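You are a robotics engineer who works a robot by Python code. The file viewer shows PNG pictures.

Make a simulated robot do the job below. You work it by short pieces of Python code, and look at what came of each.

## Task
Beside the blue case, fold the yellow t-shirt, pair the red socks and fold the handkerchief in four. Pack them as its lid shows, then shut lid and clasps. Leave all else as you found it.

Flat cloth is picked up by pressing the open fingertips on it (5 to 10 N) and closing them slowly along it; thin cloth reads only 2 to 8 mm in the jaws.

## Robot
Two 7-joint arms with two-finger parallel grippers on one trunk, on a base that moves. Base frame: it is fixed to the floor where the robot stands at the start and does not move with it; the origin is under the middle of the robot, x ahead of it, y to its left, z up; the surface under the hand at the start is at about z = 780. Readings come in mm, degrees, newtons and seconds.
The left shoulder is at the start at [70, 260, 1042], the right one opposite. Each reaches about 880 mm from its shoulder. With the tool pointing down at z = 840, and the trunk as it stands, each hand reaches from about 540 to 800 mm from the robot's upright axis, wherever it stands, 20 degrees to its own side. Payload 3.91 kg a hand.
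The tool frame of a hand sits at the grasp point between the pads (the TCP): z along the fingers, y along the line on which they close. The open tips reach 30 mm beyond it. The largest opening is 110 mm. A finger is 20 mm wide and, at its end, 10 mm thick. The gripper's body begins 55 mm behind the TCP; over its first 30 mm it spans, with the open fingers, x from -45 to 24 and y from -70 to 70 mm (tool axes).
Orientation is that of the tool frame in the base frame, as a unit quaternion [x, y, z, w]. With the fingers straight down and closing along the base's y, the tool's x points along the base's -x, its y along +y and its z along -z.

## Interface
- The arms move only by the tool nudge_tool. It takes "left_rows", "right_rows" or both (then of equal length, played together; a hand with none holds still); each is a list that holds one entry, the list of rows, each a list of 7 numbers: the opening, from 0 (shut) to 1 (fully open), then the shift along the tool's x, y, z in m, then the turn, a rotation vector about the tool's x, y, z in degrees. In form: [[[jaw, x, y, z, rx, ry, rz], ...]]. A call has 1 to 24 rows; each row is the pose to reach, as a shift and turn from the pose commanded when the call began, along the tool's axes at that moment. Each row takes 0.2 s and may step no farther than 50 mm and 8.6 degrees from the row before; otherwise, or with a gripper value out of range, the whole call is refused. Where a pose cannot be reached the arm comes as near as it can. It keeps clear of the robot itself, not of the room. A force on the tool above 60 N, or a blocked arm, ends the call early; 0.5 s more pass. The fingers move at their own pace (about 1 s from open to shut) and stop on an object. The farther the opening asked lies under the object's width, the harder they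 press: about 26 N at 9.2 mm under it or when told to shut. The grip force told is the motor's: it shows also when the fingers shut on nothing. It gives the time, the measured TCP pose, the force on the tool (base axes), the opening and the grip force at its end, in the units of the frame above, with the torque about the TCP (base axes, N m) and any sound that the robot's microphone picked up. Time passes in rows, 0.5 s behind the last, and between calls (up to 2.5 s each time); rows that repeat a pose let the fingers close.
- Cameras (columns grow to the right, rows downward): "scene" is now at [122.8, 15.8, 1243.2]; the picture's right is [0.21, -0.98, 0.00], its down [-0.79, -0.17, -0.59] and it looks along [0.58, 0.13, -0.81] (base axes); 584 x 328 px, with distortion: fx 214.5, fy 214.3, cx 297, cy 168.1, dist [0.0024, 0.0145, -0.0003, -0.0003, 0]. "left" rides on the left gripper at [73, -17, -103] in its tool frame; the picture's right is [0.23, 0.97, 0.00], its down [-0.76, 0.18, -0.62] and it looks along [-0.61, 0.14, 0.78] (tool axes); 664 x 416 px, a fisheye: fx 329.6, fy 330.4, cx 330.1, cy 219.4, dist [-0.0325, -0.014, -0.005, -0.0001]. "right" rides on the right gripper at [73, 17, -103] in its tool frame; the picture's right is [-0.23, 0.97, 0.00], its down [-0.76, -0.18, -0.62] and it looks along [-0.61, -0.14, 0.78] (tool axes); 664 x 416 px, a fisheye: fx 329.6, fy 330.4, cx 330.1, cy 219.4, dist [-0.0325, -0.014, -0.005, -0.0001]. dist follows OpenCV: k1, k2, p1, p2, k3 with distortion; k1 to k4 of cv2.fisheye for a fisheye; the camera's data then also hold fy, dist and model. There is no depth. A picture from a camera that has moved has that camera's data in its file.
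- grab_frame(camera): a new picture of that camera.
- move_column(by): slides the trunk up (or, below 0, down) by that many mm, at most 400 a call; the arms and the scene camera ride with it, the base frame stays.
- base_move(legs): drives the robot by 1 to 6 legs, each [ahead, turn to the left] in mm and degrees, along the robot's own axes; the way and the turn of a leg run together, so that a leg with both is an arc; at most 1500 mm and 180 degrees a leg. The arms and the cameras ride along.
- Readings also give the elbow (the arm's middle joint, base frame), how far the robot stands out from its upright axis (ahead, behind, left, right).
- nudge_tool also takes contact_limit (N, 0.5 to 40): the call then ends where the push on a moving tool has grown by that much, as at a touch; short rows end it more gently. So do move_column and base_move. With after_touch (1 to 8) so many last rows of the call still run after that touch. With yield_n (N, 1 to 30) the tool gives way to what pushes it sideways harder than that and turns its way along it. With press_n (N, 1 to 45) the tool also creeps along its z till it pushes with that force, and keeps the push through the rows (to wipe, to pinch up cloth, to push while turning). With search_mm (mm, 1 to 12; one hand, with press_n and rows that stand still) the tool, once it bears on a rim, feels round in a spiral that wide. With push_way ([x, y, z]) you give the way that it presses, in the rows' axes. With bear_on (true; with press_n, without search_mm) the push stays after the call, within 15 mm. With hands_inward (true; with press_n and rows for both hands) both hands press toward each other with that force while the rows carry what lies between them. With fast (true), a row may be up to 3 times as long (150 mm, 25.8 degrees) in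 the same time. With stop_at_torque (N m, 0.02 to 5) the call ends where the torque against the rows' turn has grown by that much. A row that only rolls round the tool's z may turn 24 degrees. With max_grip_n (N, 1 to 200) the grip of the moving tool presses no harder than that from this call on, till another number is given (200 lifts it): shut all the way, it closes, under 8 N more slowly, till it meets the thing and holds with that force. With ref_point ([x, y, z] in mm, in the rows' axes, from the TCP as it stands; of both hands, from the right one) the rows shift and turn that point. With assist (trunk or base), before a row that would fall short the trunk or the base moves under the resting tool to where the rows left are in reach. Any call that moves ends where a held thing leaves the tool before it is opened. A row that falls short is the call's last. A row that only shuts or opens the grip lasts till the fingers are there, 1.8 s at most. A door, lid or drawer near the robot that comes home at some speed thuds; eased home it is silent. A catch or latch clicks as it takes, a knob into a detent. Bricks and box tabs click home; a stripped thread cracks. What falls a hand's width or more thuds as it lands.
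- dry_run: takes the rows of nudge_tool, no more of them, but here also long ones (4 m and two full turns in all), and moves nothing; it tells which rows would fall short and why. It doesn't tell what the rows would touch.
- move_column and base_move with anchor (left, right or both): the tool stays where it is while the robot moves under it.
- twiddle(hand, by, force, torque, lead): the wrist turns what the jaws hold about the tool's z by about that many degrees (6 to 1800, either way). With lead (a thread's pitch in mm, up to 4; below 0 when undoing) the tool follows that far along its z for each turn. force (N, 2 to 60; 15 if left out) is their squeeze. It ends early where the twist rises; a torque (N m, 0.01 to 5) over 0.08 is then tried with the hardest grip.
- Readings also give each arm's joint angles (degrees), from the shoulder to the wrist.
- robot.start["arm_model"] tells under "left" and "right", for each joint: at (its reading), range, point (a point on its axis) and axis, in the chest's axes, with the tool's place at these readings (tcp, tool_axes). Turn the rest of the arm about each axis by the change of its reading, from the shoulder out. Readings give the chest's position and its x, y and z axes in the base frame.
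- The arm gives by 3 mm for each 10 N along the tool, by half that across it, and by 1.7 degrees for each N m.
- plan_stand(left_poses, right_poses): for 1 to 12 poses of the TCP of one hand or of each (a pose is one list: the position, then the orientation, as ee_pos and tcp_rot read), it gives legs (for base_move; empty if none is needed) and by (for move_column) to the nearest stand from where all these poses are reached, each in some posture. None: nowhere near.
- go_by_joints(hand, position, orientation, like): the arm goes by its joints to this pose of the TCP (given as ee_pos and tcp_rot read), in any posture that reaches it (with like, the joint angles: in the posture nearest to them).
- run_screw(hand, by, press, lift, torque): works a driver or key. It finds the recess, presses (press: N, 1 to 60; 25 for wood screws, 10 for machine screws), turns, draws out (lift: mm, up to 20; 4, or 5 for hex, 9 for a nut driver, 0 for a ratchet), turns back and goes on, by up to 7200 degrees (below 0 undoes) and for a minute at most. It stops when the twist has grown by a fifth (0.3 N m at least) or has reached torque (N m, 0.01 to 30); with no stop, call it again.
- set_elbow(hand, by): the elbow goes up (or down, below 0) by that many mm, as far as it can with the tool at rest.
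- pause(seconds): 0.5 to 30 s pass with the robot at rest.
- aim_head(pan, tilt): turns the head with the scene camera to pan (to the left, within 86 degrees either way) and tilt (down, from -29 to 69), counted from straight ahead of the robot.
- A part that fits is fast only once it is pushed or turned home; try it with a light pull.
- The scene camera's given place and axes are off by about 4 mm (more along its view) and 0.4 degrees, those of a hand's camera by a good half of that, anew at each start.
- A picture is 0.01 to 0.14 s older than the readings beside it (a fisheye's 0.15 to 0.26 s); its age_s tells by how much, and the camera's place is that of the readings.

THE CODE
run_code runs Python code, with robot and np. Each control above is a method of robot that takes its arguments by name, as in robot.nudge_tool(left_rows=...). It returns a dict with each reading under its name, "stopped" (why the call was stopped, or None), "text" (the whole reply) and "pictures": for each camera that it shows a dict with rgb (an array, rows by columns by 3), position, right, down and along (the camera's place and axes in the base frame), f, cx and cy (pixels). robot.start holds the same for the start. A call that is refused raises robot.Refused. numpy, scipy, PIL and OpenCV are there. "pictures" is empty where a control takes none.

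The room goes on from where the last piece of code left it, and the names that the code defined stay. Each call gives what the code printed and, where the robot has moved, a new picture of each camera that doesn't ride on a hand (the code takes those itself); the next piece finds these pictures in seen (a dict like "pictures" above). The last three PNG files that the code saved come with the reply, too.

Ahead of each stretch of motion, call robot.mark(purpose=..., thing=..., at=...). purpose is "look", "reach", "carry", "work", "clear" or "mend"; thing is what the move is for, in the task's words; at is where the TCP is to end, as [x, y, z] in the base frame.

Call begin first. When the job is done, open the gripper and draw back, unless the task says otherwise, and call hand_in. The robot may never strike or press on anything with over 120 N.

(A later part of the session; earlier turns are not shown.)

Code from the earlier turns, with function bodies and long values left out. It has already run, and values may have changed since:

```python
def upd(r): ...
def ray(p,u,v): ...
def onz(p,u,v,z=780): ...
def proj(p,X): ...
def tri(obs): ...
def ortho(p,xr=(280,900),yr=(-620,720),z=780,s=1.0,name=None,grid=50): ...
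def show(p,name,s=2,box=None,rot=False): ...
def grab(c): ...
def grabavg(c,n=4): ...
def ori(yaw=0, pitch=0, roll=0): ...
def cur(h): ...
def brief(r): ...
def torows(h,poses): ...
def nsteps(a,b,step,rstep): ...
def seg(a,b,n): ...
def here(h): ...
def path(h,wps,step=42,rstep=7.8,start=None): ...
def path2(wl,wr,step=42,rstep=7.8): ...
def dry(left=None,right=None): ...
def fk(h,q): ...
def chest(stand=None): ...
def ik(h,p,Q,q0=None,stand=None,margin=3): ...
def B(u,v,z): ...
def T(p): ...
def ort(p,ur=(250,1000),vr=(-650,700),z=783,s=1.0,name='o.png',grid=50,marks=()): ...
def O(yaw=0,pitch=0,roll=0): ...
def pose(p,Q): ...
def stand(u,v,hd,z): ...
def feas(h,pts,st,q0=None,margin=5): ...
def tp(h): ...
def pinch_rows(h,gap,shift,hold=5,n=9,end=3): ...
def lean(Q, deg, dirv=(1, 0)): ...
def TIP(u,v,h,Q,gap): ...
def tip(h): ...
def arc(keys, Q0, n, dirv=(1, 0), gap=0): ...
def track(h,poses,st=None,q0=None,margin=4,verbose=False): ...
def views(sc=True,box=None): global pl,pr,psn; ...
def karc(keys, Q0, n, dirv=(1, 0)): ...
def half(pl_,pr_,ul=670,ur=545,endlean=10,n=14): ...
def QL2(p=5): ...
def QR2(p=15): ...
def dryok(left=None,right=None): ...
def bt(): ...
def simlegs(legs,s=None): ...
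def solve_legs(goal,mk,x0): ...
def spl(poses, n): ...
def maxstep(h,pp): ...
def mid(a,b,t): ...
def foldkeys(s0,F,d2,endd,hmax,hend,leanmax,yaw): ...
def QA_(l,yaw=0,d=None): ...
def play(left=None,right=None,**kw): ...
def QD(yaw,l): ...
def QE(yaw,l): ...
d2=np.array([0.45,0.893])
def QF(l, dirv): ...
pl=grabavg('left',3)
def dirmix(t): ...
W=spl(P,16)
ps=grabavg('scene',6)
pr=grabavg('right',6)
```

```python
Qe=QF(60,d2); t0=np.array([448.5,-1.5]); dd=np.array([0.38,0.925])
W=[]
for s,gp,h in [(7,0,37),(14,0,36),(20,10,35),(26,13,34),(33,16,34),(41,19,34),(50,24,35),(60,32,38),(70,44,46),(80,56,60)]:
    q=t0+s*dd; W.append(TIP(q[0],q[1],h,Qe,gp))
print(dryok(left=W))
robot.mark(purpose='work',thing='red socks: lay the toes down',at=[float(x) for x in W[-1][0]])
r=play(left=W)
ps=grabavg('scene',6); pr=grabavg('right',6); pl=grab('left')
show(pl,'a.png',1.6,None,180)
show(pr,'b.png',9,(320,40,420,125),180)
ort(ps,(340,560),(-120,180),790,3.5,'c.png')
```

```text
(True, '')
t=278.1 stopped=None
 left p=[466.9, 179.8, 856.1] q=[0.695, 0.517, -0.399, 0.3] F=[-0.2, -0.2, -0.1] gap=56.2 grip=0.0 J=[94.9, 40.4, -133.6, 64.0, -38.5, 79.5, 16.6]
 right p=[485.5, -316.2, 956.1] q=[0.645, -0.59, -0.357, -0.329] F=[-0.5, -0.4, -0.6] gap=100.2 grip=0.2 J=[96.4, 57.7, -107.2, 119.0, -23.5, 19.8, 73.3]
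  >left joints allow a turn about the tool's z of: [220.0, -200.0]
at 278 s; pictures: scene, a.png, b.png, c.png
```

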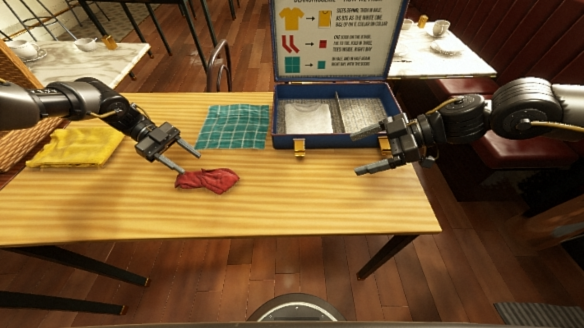

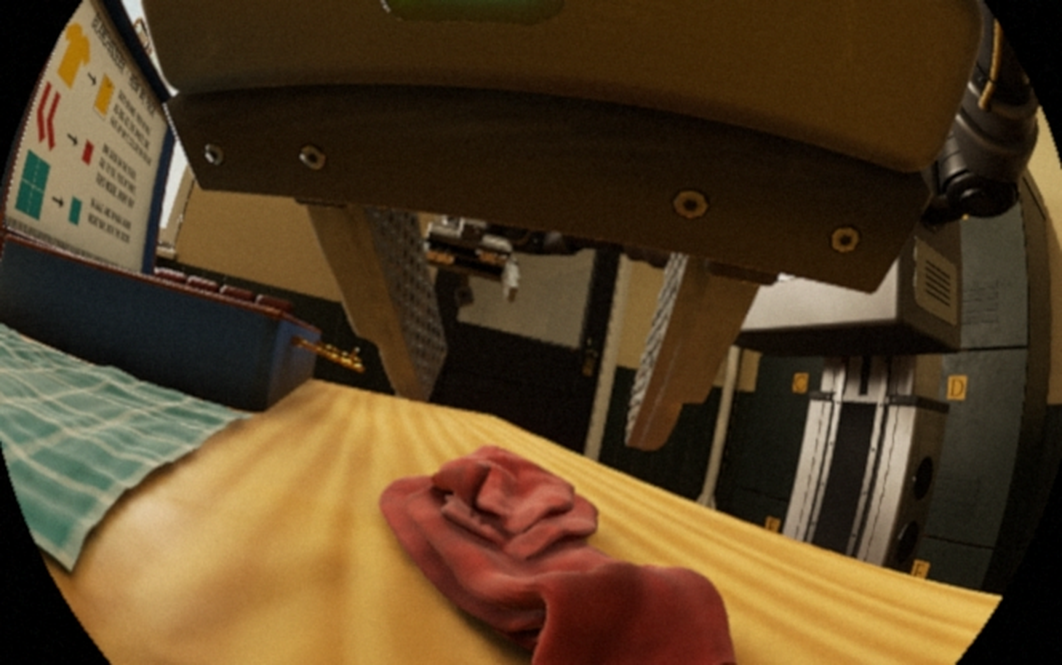

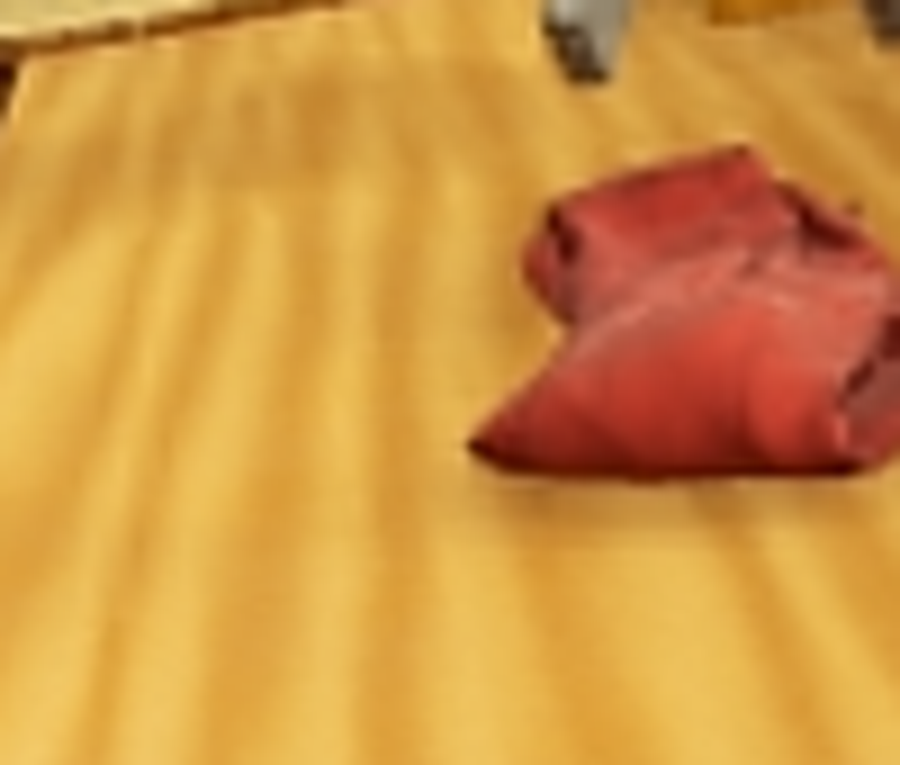

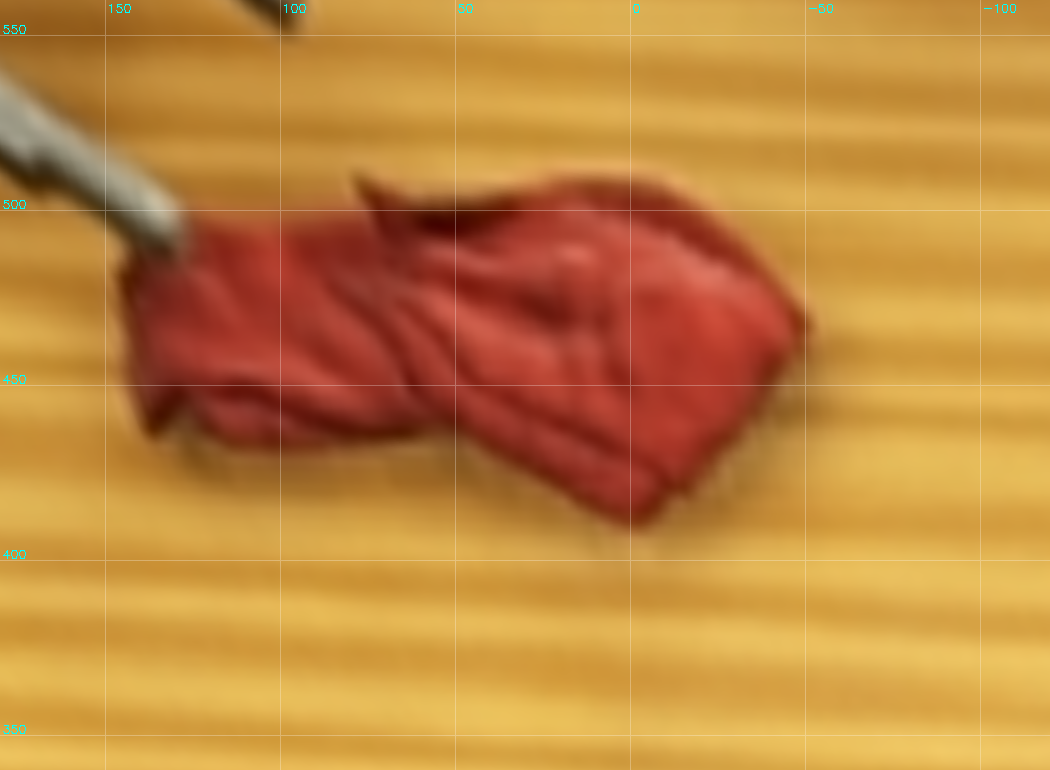

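```python
def cuff_arc(g0,F2,l0,l1,dA,dB,R=58,he=40,se=42):
    # dA: direction towards the cuff at start, dB: the same at the end (fold runs along -dB)
    a0=np.arctan2(dA[1],dA[0]); a1=np.arctan2(dB[1],dB[0])
    out=[TIP(g0[0],g0[1],7.5,QF(l0,dA),0)]
    R0=np.linalg.norm(g0-F2)
    for s,h,t in [(0.8*R0,0.45*R+4,0.15),(0.43*R0,0.85*R,0.33),(0,R,0.55),(-0.55*se,0.92*R,0.78),(-se,he,1.0)]:
        a=a0+(a1-a0)*t; d=np.array([np.cos(a),np.sin(a)])
        q=F2+s*(np.array(dA) if s>0 else np.array(dB))
        out.append(TIP(q[0],q[1],h,QF(l0+(l1-l0)*t,d),0))
    return out
dA=np.array([0,1.]); dB=np.array([0.25,0.968])
for l0,l1 in [(40,-55),(40,-62),(45,-65),(40,-70)]:
    K=cuff_arc(np.array([461.,118.]),np.array([463.,58.]),l0,l1,dA,dB)
    W=[K[0]]+spl(K,16)
    print(l0,l1,dryok(left=W))
```

```text
40 -55 (True, '')
40 -62 (False, 'left hand would fall short: row 17 (row 17: joint 3, 5 at its end (1 is at the shoulder); short by 12.0 mm and 7.0 degrees; no clear posture reaches the last pose from he')
45 -65 (False, 'left hand would fall short: row 16, 17 (row 16: joint 3, 5 at its end (1 is at the shoulder); short by 4.0 mm and 3.0 degrees; no clear posture reaches the last pose from')
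40 -70 (False, 'left hand would fall short: row 16, 17 (row 16: joint 3, 5 at its end (1 is at the shoulder); short by 11.0 mm and 8.0 degrees; the last pose is in reach with the trunk m')
at 278 s; pictures: scene
```

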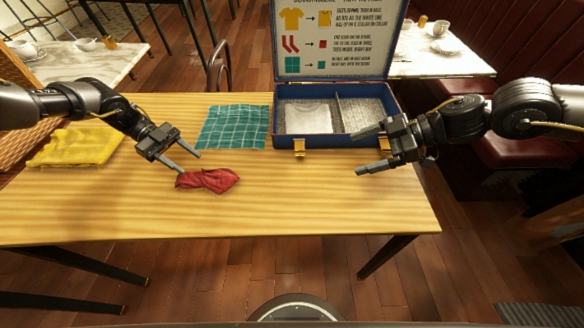

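```python
def rel_rows(t0,dd,Qe,h0=38):
    W=[]
    for s,gp,h in [(7,0,h0-1),(14,0,h0-2),(20,10,h0-3),(26,13,h0-4),(33,16,h0-4),(41,19,h0-4),(50,24,h0-3),(60,32,h0),(68,44,h0+10)]:
        q=t0+s*dd; W.append(TIP(q[0],q[1],h,Qe,gp))
    return W
g0=np.array([461.,118.]);F2=np.array([463.,58.])
for dB in ([0.25,0.968],[0.1,0.995],[0,1.]):
  dB=np.array(dB)
  for l0,l1 in [(45,-50),(45,-55),(45,-60)]:
    K=cuff_arc(g0,F2,l0,l1,dA,dB)
    W=[K[0]]+spl(K,14)+rel_rows(F2-42*dB,-dB,QF(l1,dB),40)
    ok=dryok(left=W); print(dB,l0,l1,ok[0],ok[1][:150])
```

```text
[0.2 1. ] 45 -50 True 
[0.2 1. ] 45 -55 False left hand would fall short: row 23, 24 (row 23: joint 2, 3, 5 at its end (1 is at the shoulder); short by 8.0 mm and 0.0 degrees; no clear posture rea
[0.2 1. ] 45 -60 False left hand would fall short: row 15, 16, 17, 18, 19, 20, 21, 22, 23, 24 (row 15: joint 3, 5 at its end (1 is at the shoulder); short by 8.0 mm and 5.0 
[0.1 1. ] 45 -50 True 
[0.1 1. ] 45 -55 False left hand would fall short: row 15, 16, 17, 18, 19, 20, 21, 22, 23, 24 (row 15: joint 3, 5 at its end (1 is at the shoulder); short by 4.0 mm and 2.0 
[0.1 1. ] 45 -60 False left hand would fall short: row 15, 16, 17, 18, 19, 20, 21, 22, 23, 24 (row 15: joint 3, 5 at its end (1 is at the shoulder); short by 11.0 mm and 7.0
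[0. 1.] 45 -50 True 
[0. 1.] 45 -55 False left hand would fall short: row 15, 16, 17, 18, 19, 20, 21, 22, 23, 24 (row 15: joint 3, 5 at its end (1 is at the shoulder); short by 7.0 mm and 4.0 
[0. 1.] 45 -60 False left hand would fall short: row 15, 16, 17, 18, 19, 20, 21, 22, 23, 24 (row 15: joint 3, 5 at its end (1 is at the shoulder); short by 14.0 mm and 9.0
at 278 s; pictures: scene
```

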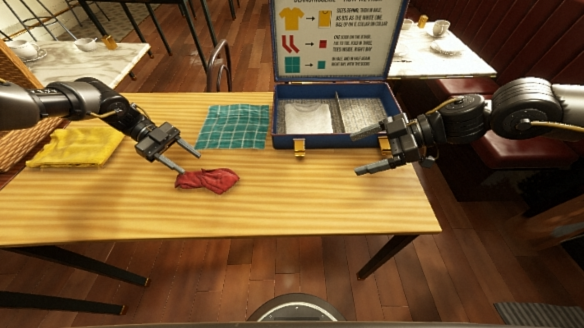

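```python
Qc=QF(42,dA)
W=spl([here('left'),TIP(470,100,62,QF(52,dirmix(1)*0.5+dA*0.5),54),TIP(461,120,48,Qc,52)],5)
robot.mark(purpose='reach',thing='red socks: cuffs',at=[float(x) for x in W[-1][0]])
r=play(left=W)
ps=grabavg('scene',6); pr=grabavg('right',4); pl=grabavg('left',3)
show(pl,'a.png',1.8,None,180)
ort(pl,(380,540),(-70,170),790,4,'b.png',grid=20)
ort(ps,(380,540),(-70,170),790,4,'c.png',grid=20)
```

```text
t=279.5 stopped=None
 left p=[429.7, 217.8, 851.5] q=[0.6, 0.715, -0.23, 0.275] F=[-0.3, -0.1, -0.1] gap=53.2 grip=0.1 J=[99.8, 62.8, -121.6, 92.7, -41.4, 38.3, 40.0]
 right p=[485.1, -316.0, 956.3] q=[0.645, -0.59, -0.357, -0.329] F=[-0.7, -0.3, -0.5] gap=100.2 grip=0.0 J=[96.5, 57.7, -107.1, 119.0, -23.5, 19.8, 73.4]
  >left joints allow a turn about the tool's z of: [220.0, -140.0]
at 279 s; pictures: scene, a.png, b.png, c.png
```

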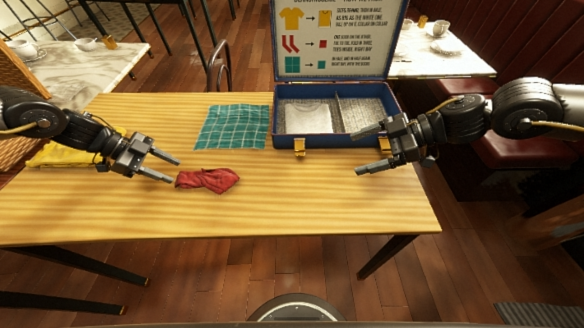

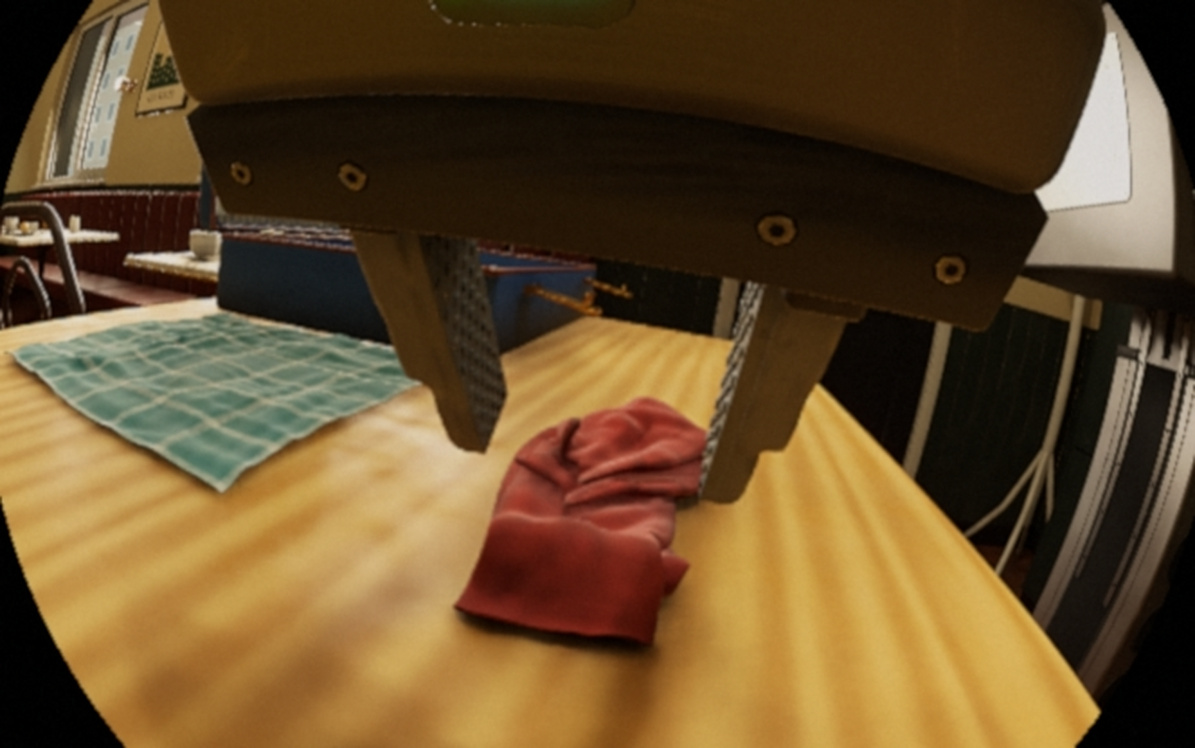

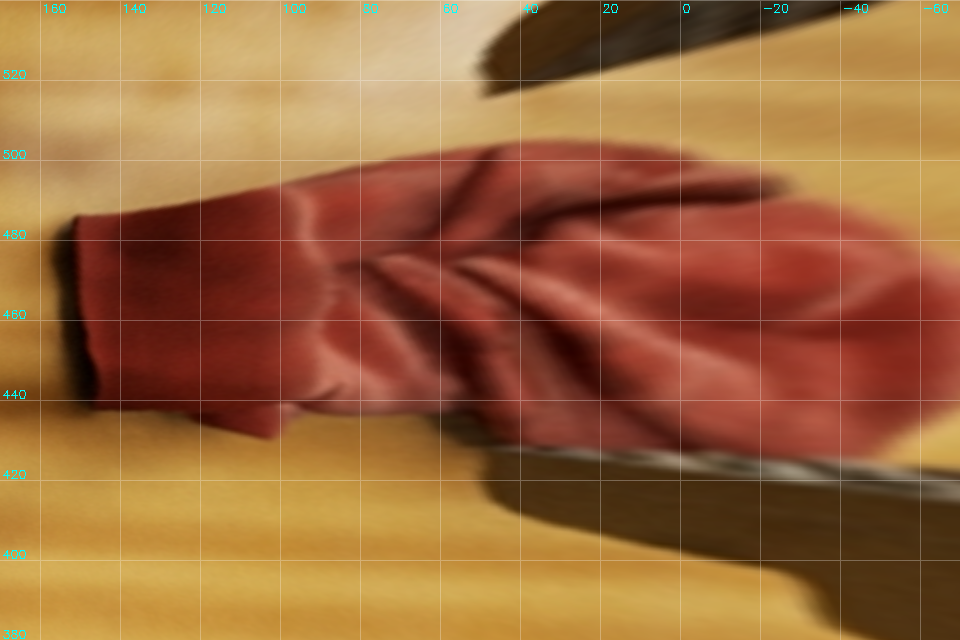

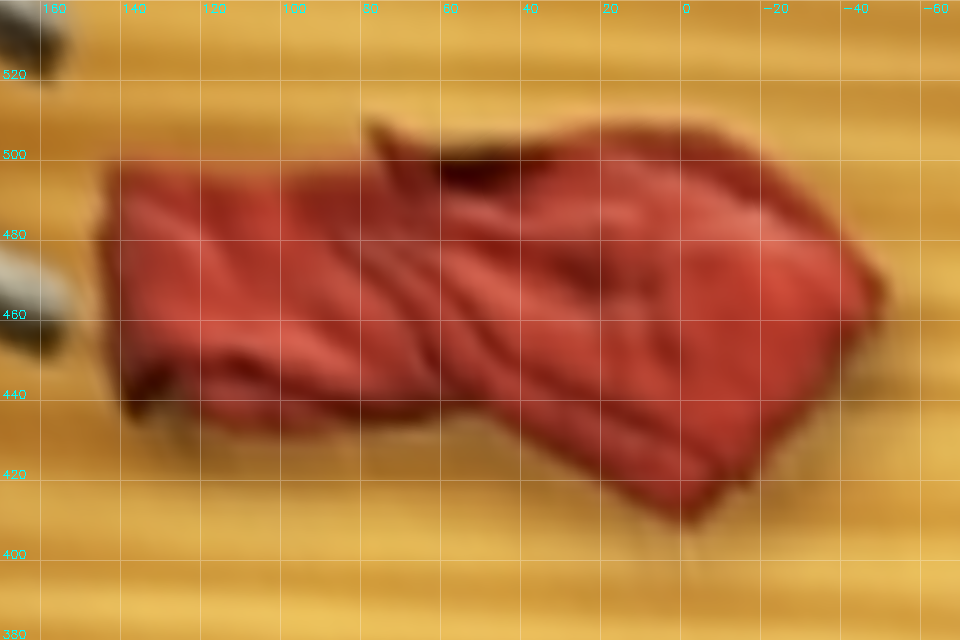

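```python
W=spl([here('left'),TIP(461,114,30,Qc,44),TIP(461,111,14,Qc,42)],4)
robot.mark(purpose='reach',thing='red socks: cuffs',at=[float(x) for x in W[-1][0]])
r=play(left=W)
r=play(left=pinch_rows('left',42,(0,0),hold=6,n=8),press_n=7)
print(tip('left'))
ps=grabavg('scene',4); pr=grabavg('right',4); pl=grab('left')
show(pl,'a.png',1.8,None,180)
show(pr,'b.png',7,(300,40,430,150),180)
ort(ps,(380,540),(-70,170),790,4,'c.png',grid=20)
```

```text
t=280.9 stopped=None
 left p=[431.1, 208.7, 817.4] q=[0.6, 0.715, -0.233, 0.272] F=[-0.2, -0.3, 0.2] gap=41.7 grip=0.1 J=[94.4, 61.0, -121.0, 91.1, -37.9, 36.8, 39.7]
 right p=[485.3, -316.1, 956.2] q=[0.645, -0.59, -0.357, -0.329] F=[-0.6, -0.5, -0.4] gap=100.2 grip=0.0 J=[96.5, 57.7, -107.1, 119.0, -23.5, 19.8, 73.4]
  >left joints allow a turn about the tool's z of: [220.0, -140.0]
t=285.4 stopped=None
 left p=[433.3, 200.6, 811.2] q=[0.601, 0.713, -0.23, 0.277] F=[0.2, 0.8, 9.1] gap=5.2 grip=25.8 J=[92.8, 60.6, -120.1, 91.5, -36.5, 35.4, 40.0]
 right p=[484.9, -316.5, 956.4] q=[0.646, -0.589, -0.357, -0.329] F=[-0.5, -0.4, -0.3] gap=100.2 grip=0.0 J=[96.5, 57.7, -107.1, 119.0, -23.5, 19.8, 73.4]
  >left joints allow a turn about the tool's z of: [220.0, -140.0]
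[461.6 102.2   8. ]
at 286 s; pictures: scene, a.png, b.png, c.png
```

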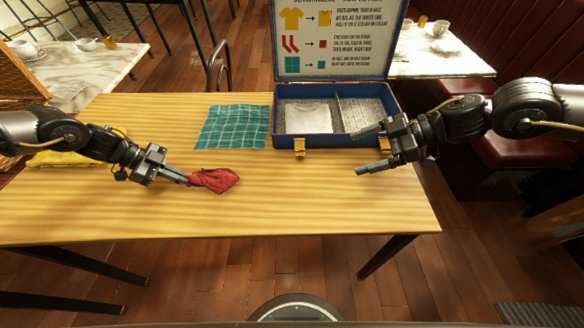

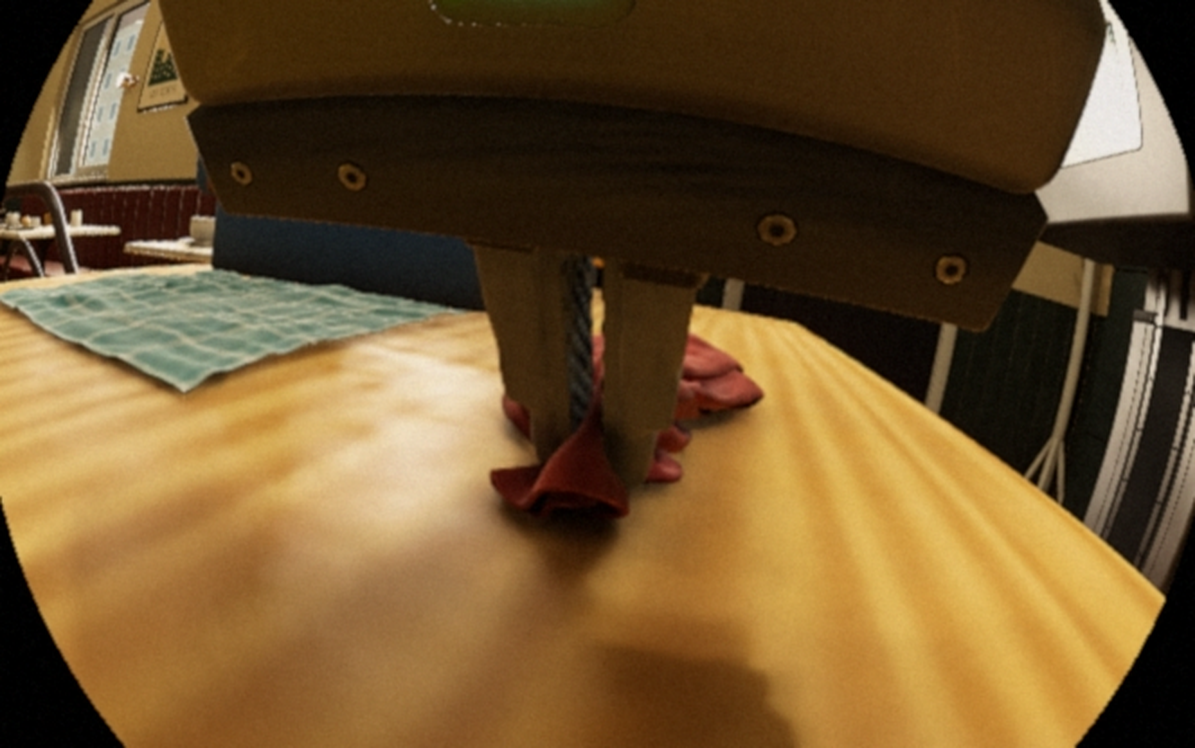

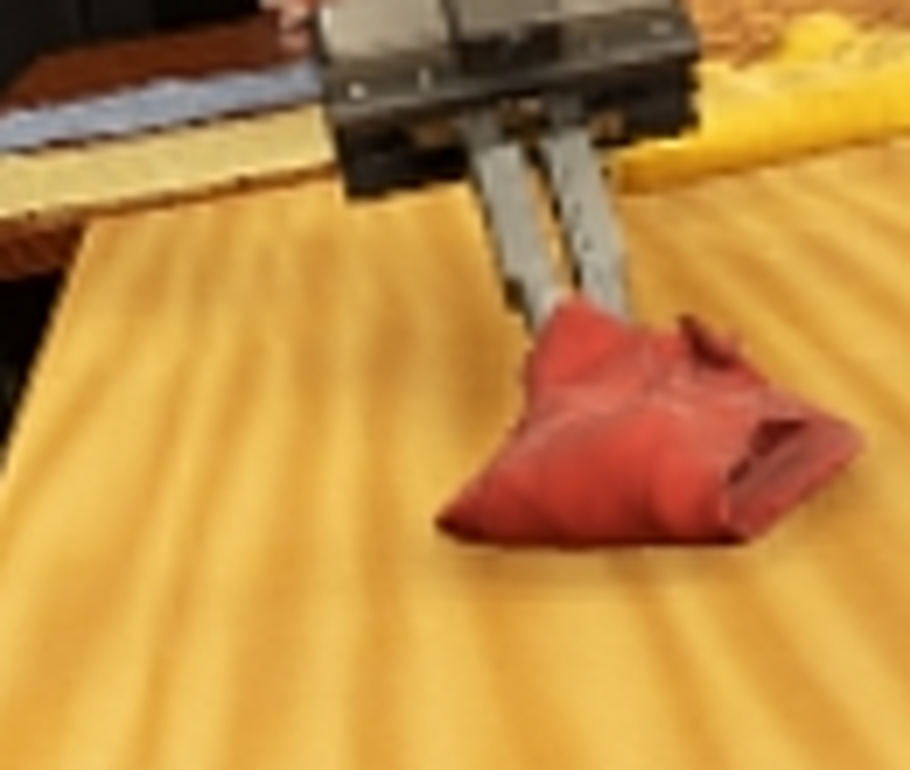

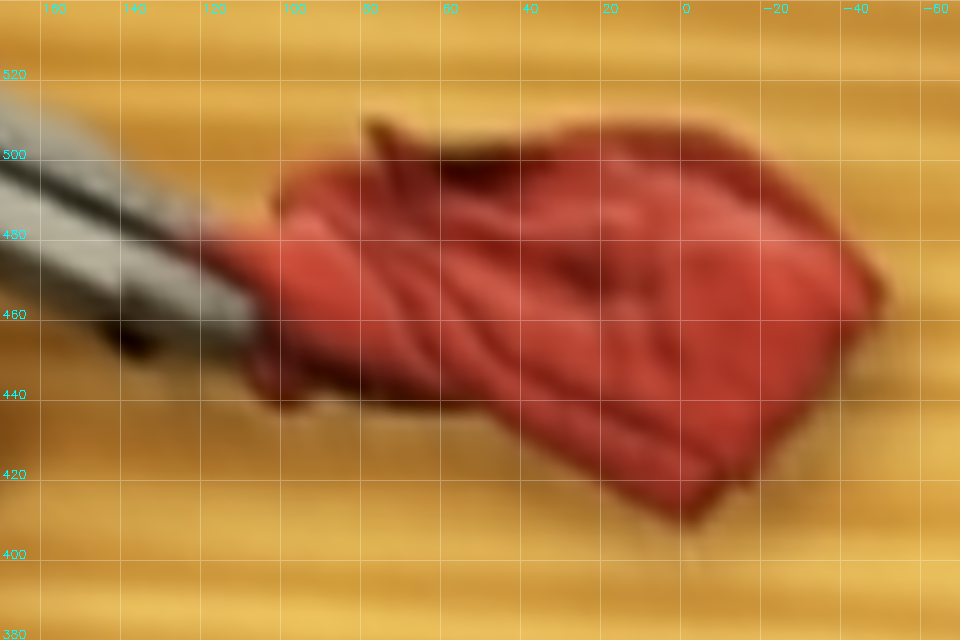

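```python
dB=np.array([0.25,0.968]); F2=np.array([464.,52.])
K=cuff_arc(np.array([461.6,102.]),F2,42,-51,dA,dB,R=56,he=47,se=30)
K[0]=here('left')
W=spl(K,15)
print(dryok(left=W))
robot.mark(purpose='work',thing='red socks: fold the cuff third over the toes',at=[float(x) for x in W[-1][0]])
r=play(left=W)
print(tip('left'))
ps=grabavg('scene',4); pr=grabavg('right',4); pl=grab('left')
show(pl,'a.png',1.8,None,0)
show(pr,'b.png',7,(300,40,430,150),180)
ort(ps,(380,540),(-70,170),790,4,'c.png',grid=20)
```

```text
(True, '')
t=289.3 stopped=None
 left p=[443.2, 77.9, 842.6] q=[0.663, 0.61, 0.316, -0.297] F=[0.0, -0.4, 0.1] gap=5.1 grip=25.8 J=[105.3, -13.0, -145.3, 101.1, -81.8, 8.1, 89.0]
 right p=[485.4, -316.4, 956.1] q=[0.645, -0.59, -0.357, -0.329] F=[-0.5, -0.5, -0.5] gap=100.2 grip=0.1 J=[96.4, 57.7, -107.1, 119.0, -23.5, 19.8, 73.4]
  >left joints allow a turn about the tool's z of: [260.0, -80.0]
[455.7  22.5  42.9]
at 289 s; pictures: scene, a.png, b.png, c.png
```

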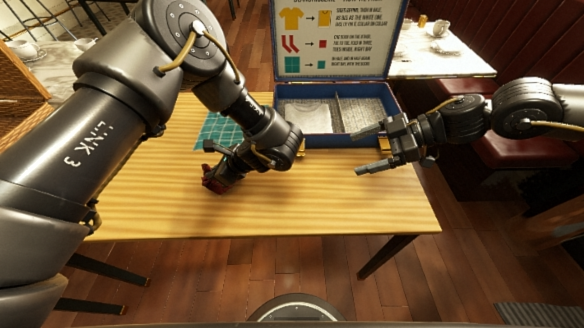

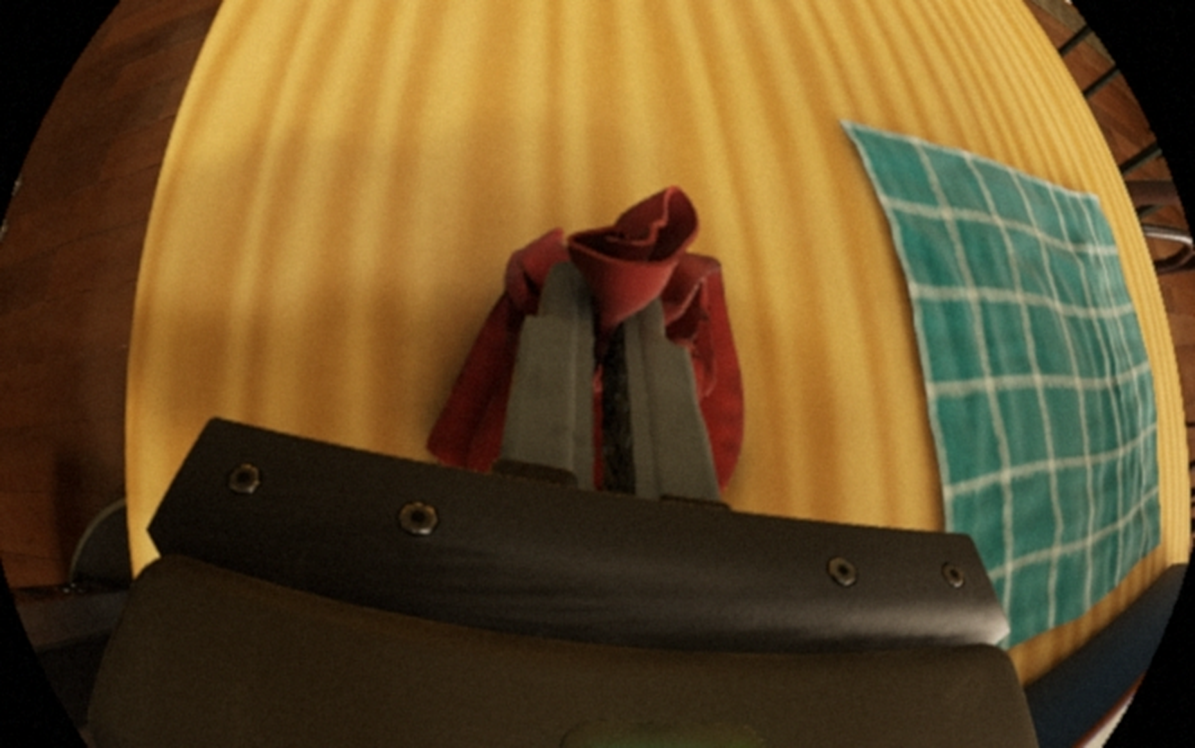

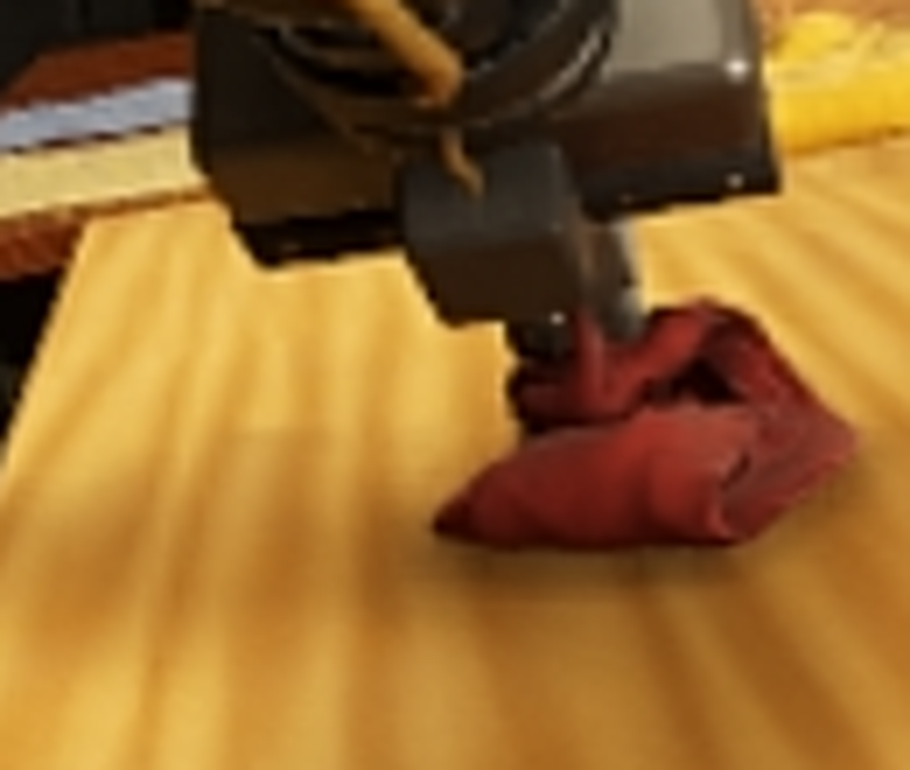

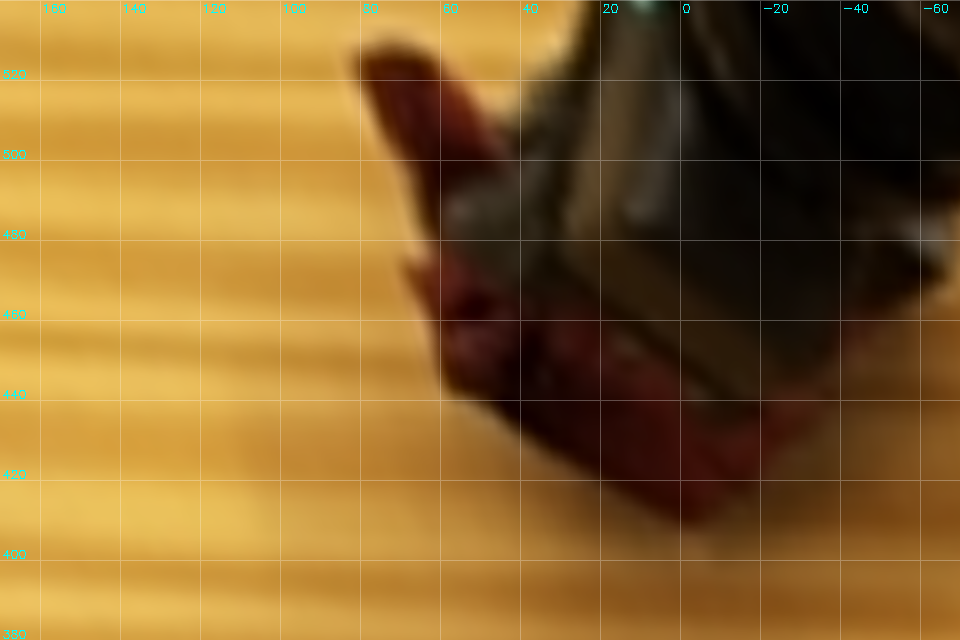

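```python
Qe=QF(-51,dB)
t0=tip('left')[:2]
W=[]
for s,gp,h,l in [(6,0,45,-51),(12,0,43,-51),(18,9,42,-51),(24,12,41,-51),(31,15,41,-51),(39,18,41,-51),(48,23,42,-50),(57,31,46,-49),(64,44,58,-46),(66,56,80,-40),(62,66,105,-33)]:
    q=t0-s*dB; W.append(TIP(q[0],q[1],h,QF(l,dB),gp))
print(dryok(left=W))
robot.mark(purpose='work',thing='red socks: lay the cuffs down',at=[float(x) for x in W[-1][0]])
r=play(left=W)
ps=grabavg('scene',4); pr=grabavg('right',4); pl=grab('left')
show(pl,'a.png',1.8,None,0)
show(pr,'b.png',7,(300,40,430,150),180)
ort(pl,(380,540),(-70,170),800,4,'c.png',grid=20)
```

```text
(True, '')
t=291.9 stopped=None
 left p=[437.9, 23.8, 911.7] q=[0.705, 0.651, 0.207, -0.191] F=[-0.5, -0.3, 0.0] gap=65.7 grip=0.1 J=[120.0, -5.0, -133.5, 110.3, -72.1, 15.6, 87.4]
 right p=[485.0, -315.8, 956.4] q=[0.645, -0.59, -0.357, -0.329] F=[-0.9, -0.2, -0.4] gap=100.2 grip=0.1 J=[96.5, 57.8, -107.1, 119.1, -23.6, 19.9, 73.5]
  >left joints allow a turn about the tool's z of: [260.0, -80.0]
at 292 s; pictures: scene, a.png, b.png, c.png
```

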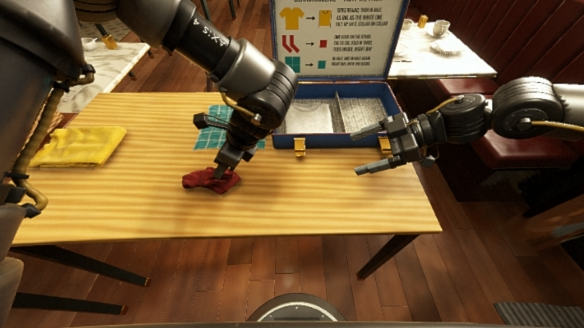

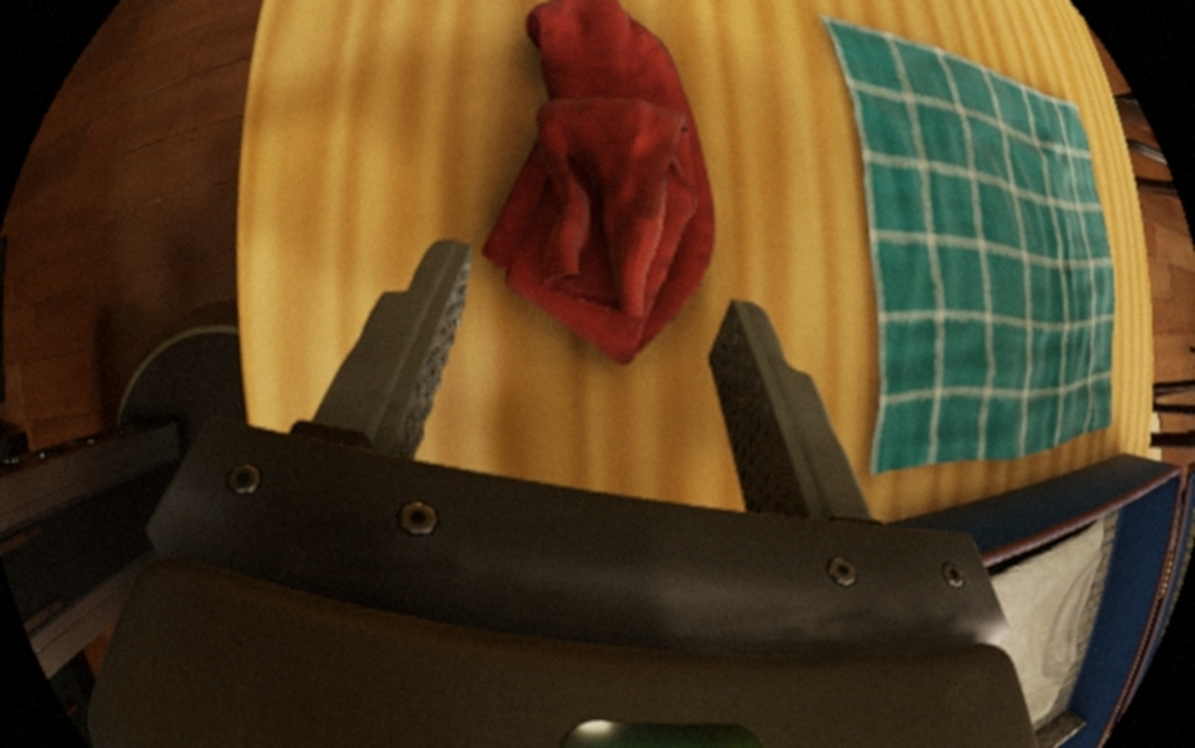

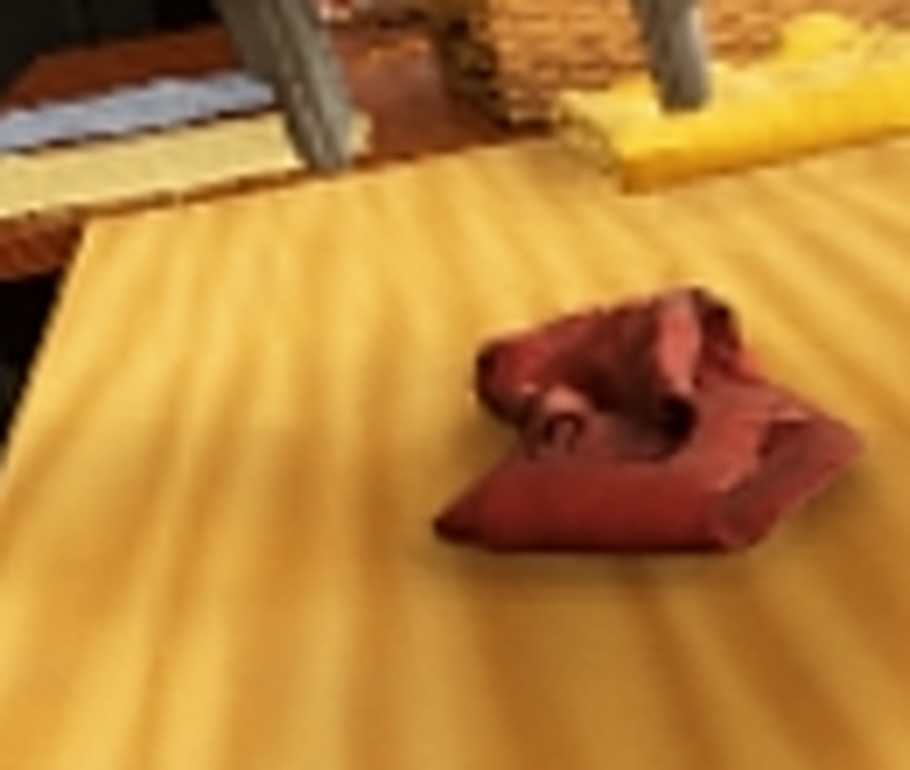

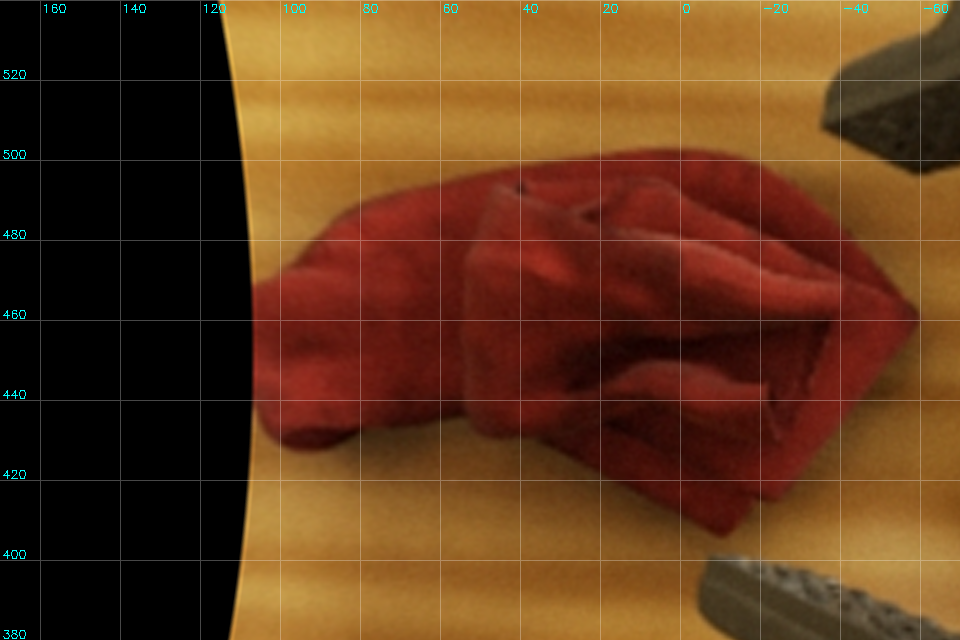

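```python
ps=grabavg('scene',8)
show(ps,'a.png',12,(170,155,255,205))
ort(ps,(380,540),(-70,170),790,4,'c.png',grid=20)
pl=grabavg('left',4)
show(pl,'b.png',5,(250,0,420,210),0)
```

```text
at 292 s; pictures: a.png, c.png, b.png
```

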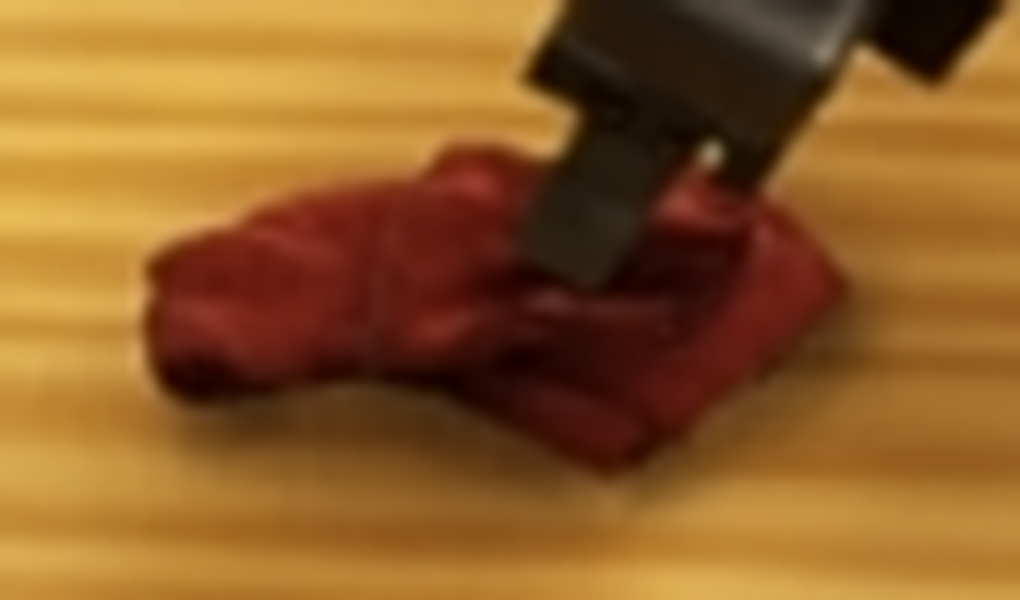

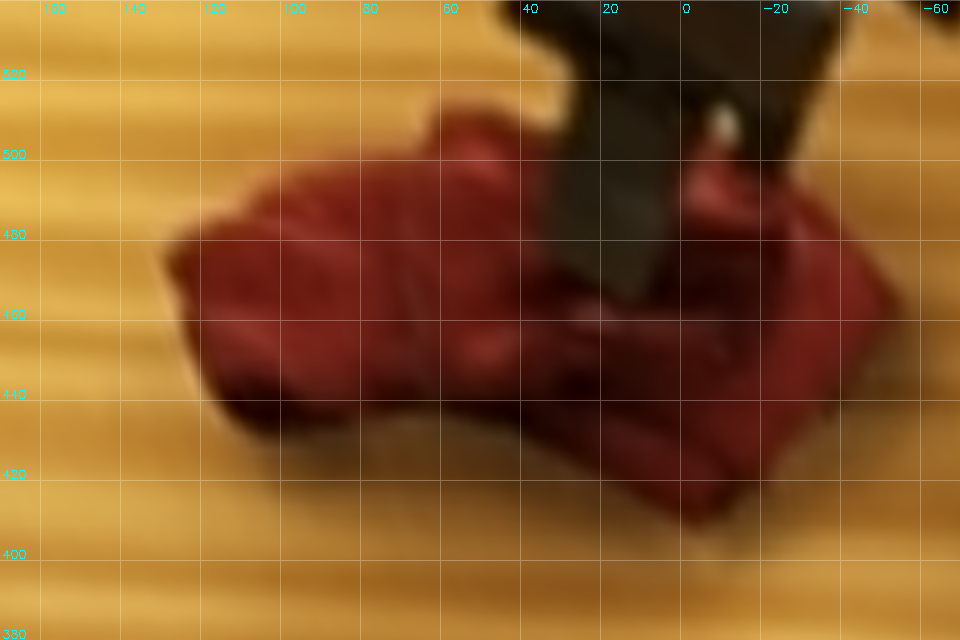

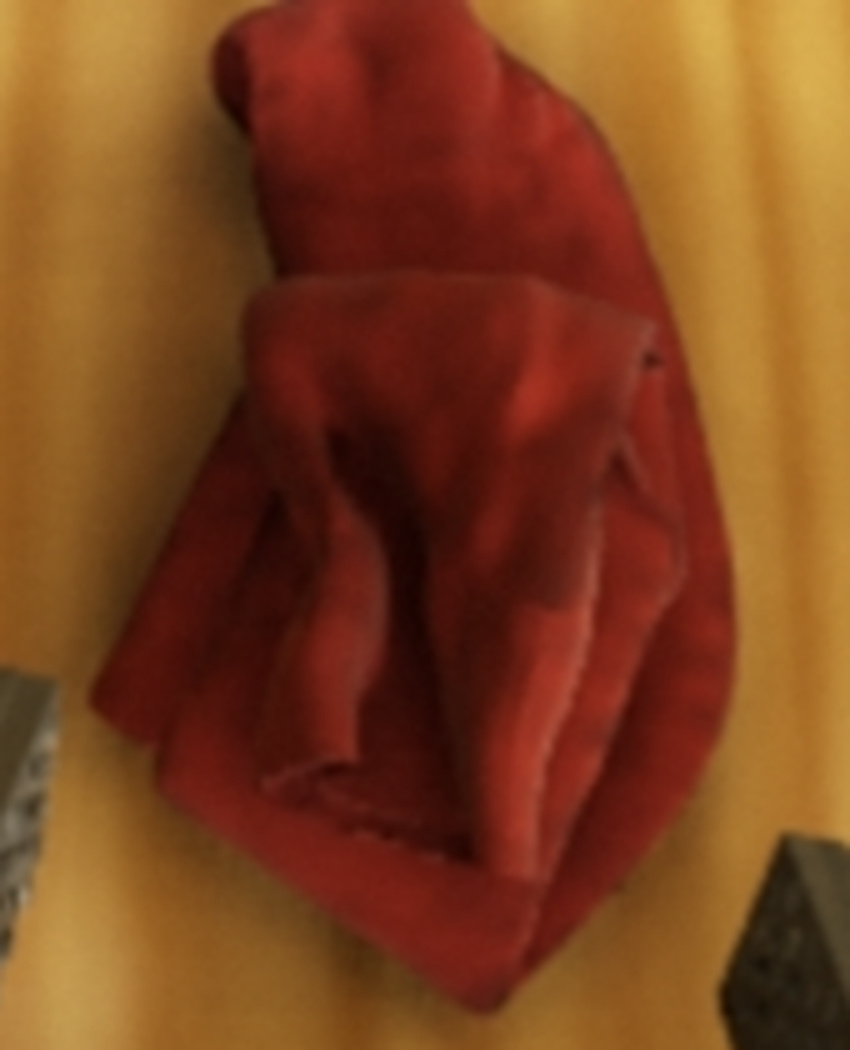

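```python
dA=np.array([-0.1,0.995])
Qc=QF(40,dA)
W=spl([here('left'),TIP(448,30,108,QF(-8,np.array([0.15,0.99])),60),TIP(455,85,85,QF(20,np.array([0,1.])),50),TIP(457,108,52,Qc,44)],12)
print(dryok(left=W))
robot.mark(purpose='mend',thing="red socks: the lower sock's cuff fell back",at=[float(x) for x in W[-1][0]])
r=play(left=W)
ps=grabavg('scene',6); pr=grabavg('right',4); pl=grabavg('left',3)
show(pl,'a.png',5,(240,30,420,220),180)
ort(pl,(380,540),(-70,170),786,4,'b.png',grid=20)
ort(ps,(380,540),(-70,170),790,4,'c.png',grid=20)
```

```text
(True, '')
t=294.8 stopped=None
 left p=[426.3, 204.6, 855.8] q=[0.566, 0.752, -0.205, 0.27] F=[-0.3, -0.3, -0.4] gap=43.6 grip=0.1 J=[101.4, 64.7, -121.8, 99.5, -39.5, 30.2, 48.8]
 right p=[485.4, -316.3, 956.2] q=[0.645, -0.59, -0.357, -0.329] F=[-0.2, -0.4, -0.3] gap=100.2 grip=0.0 J=[96.3, 57.7, -107.2, 119.0, -23.5, 19.8, 73.3]
  >left joints allow a turn about the tool's z of: [220.0, -130.0]
at 295 s; pictures: scene, a.png, b.png, c.png
```

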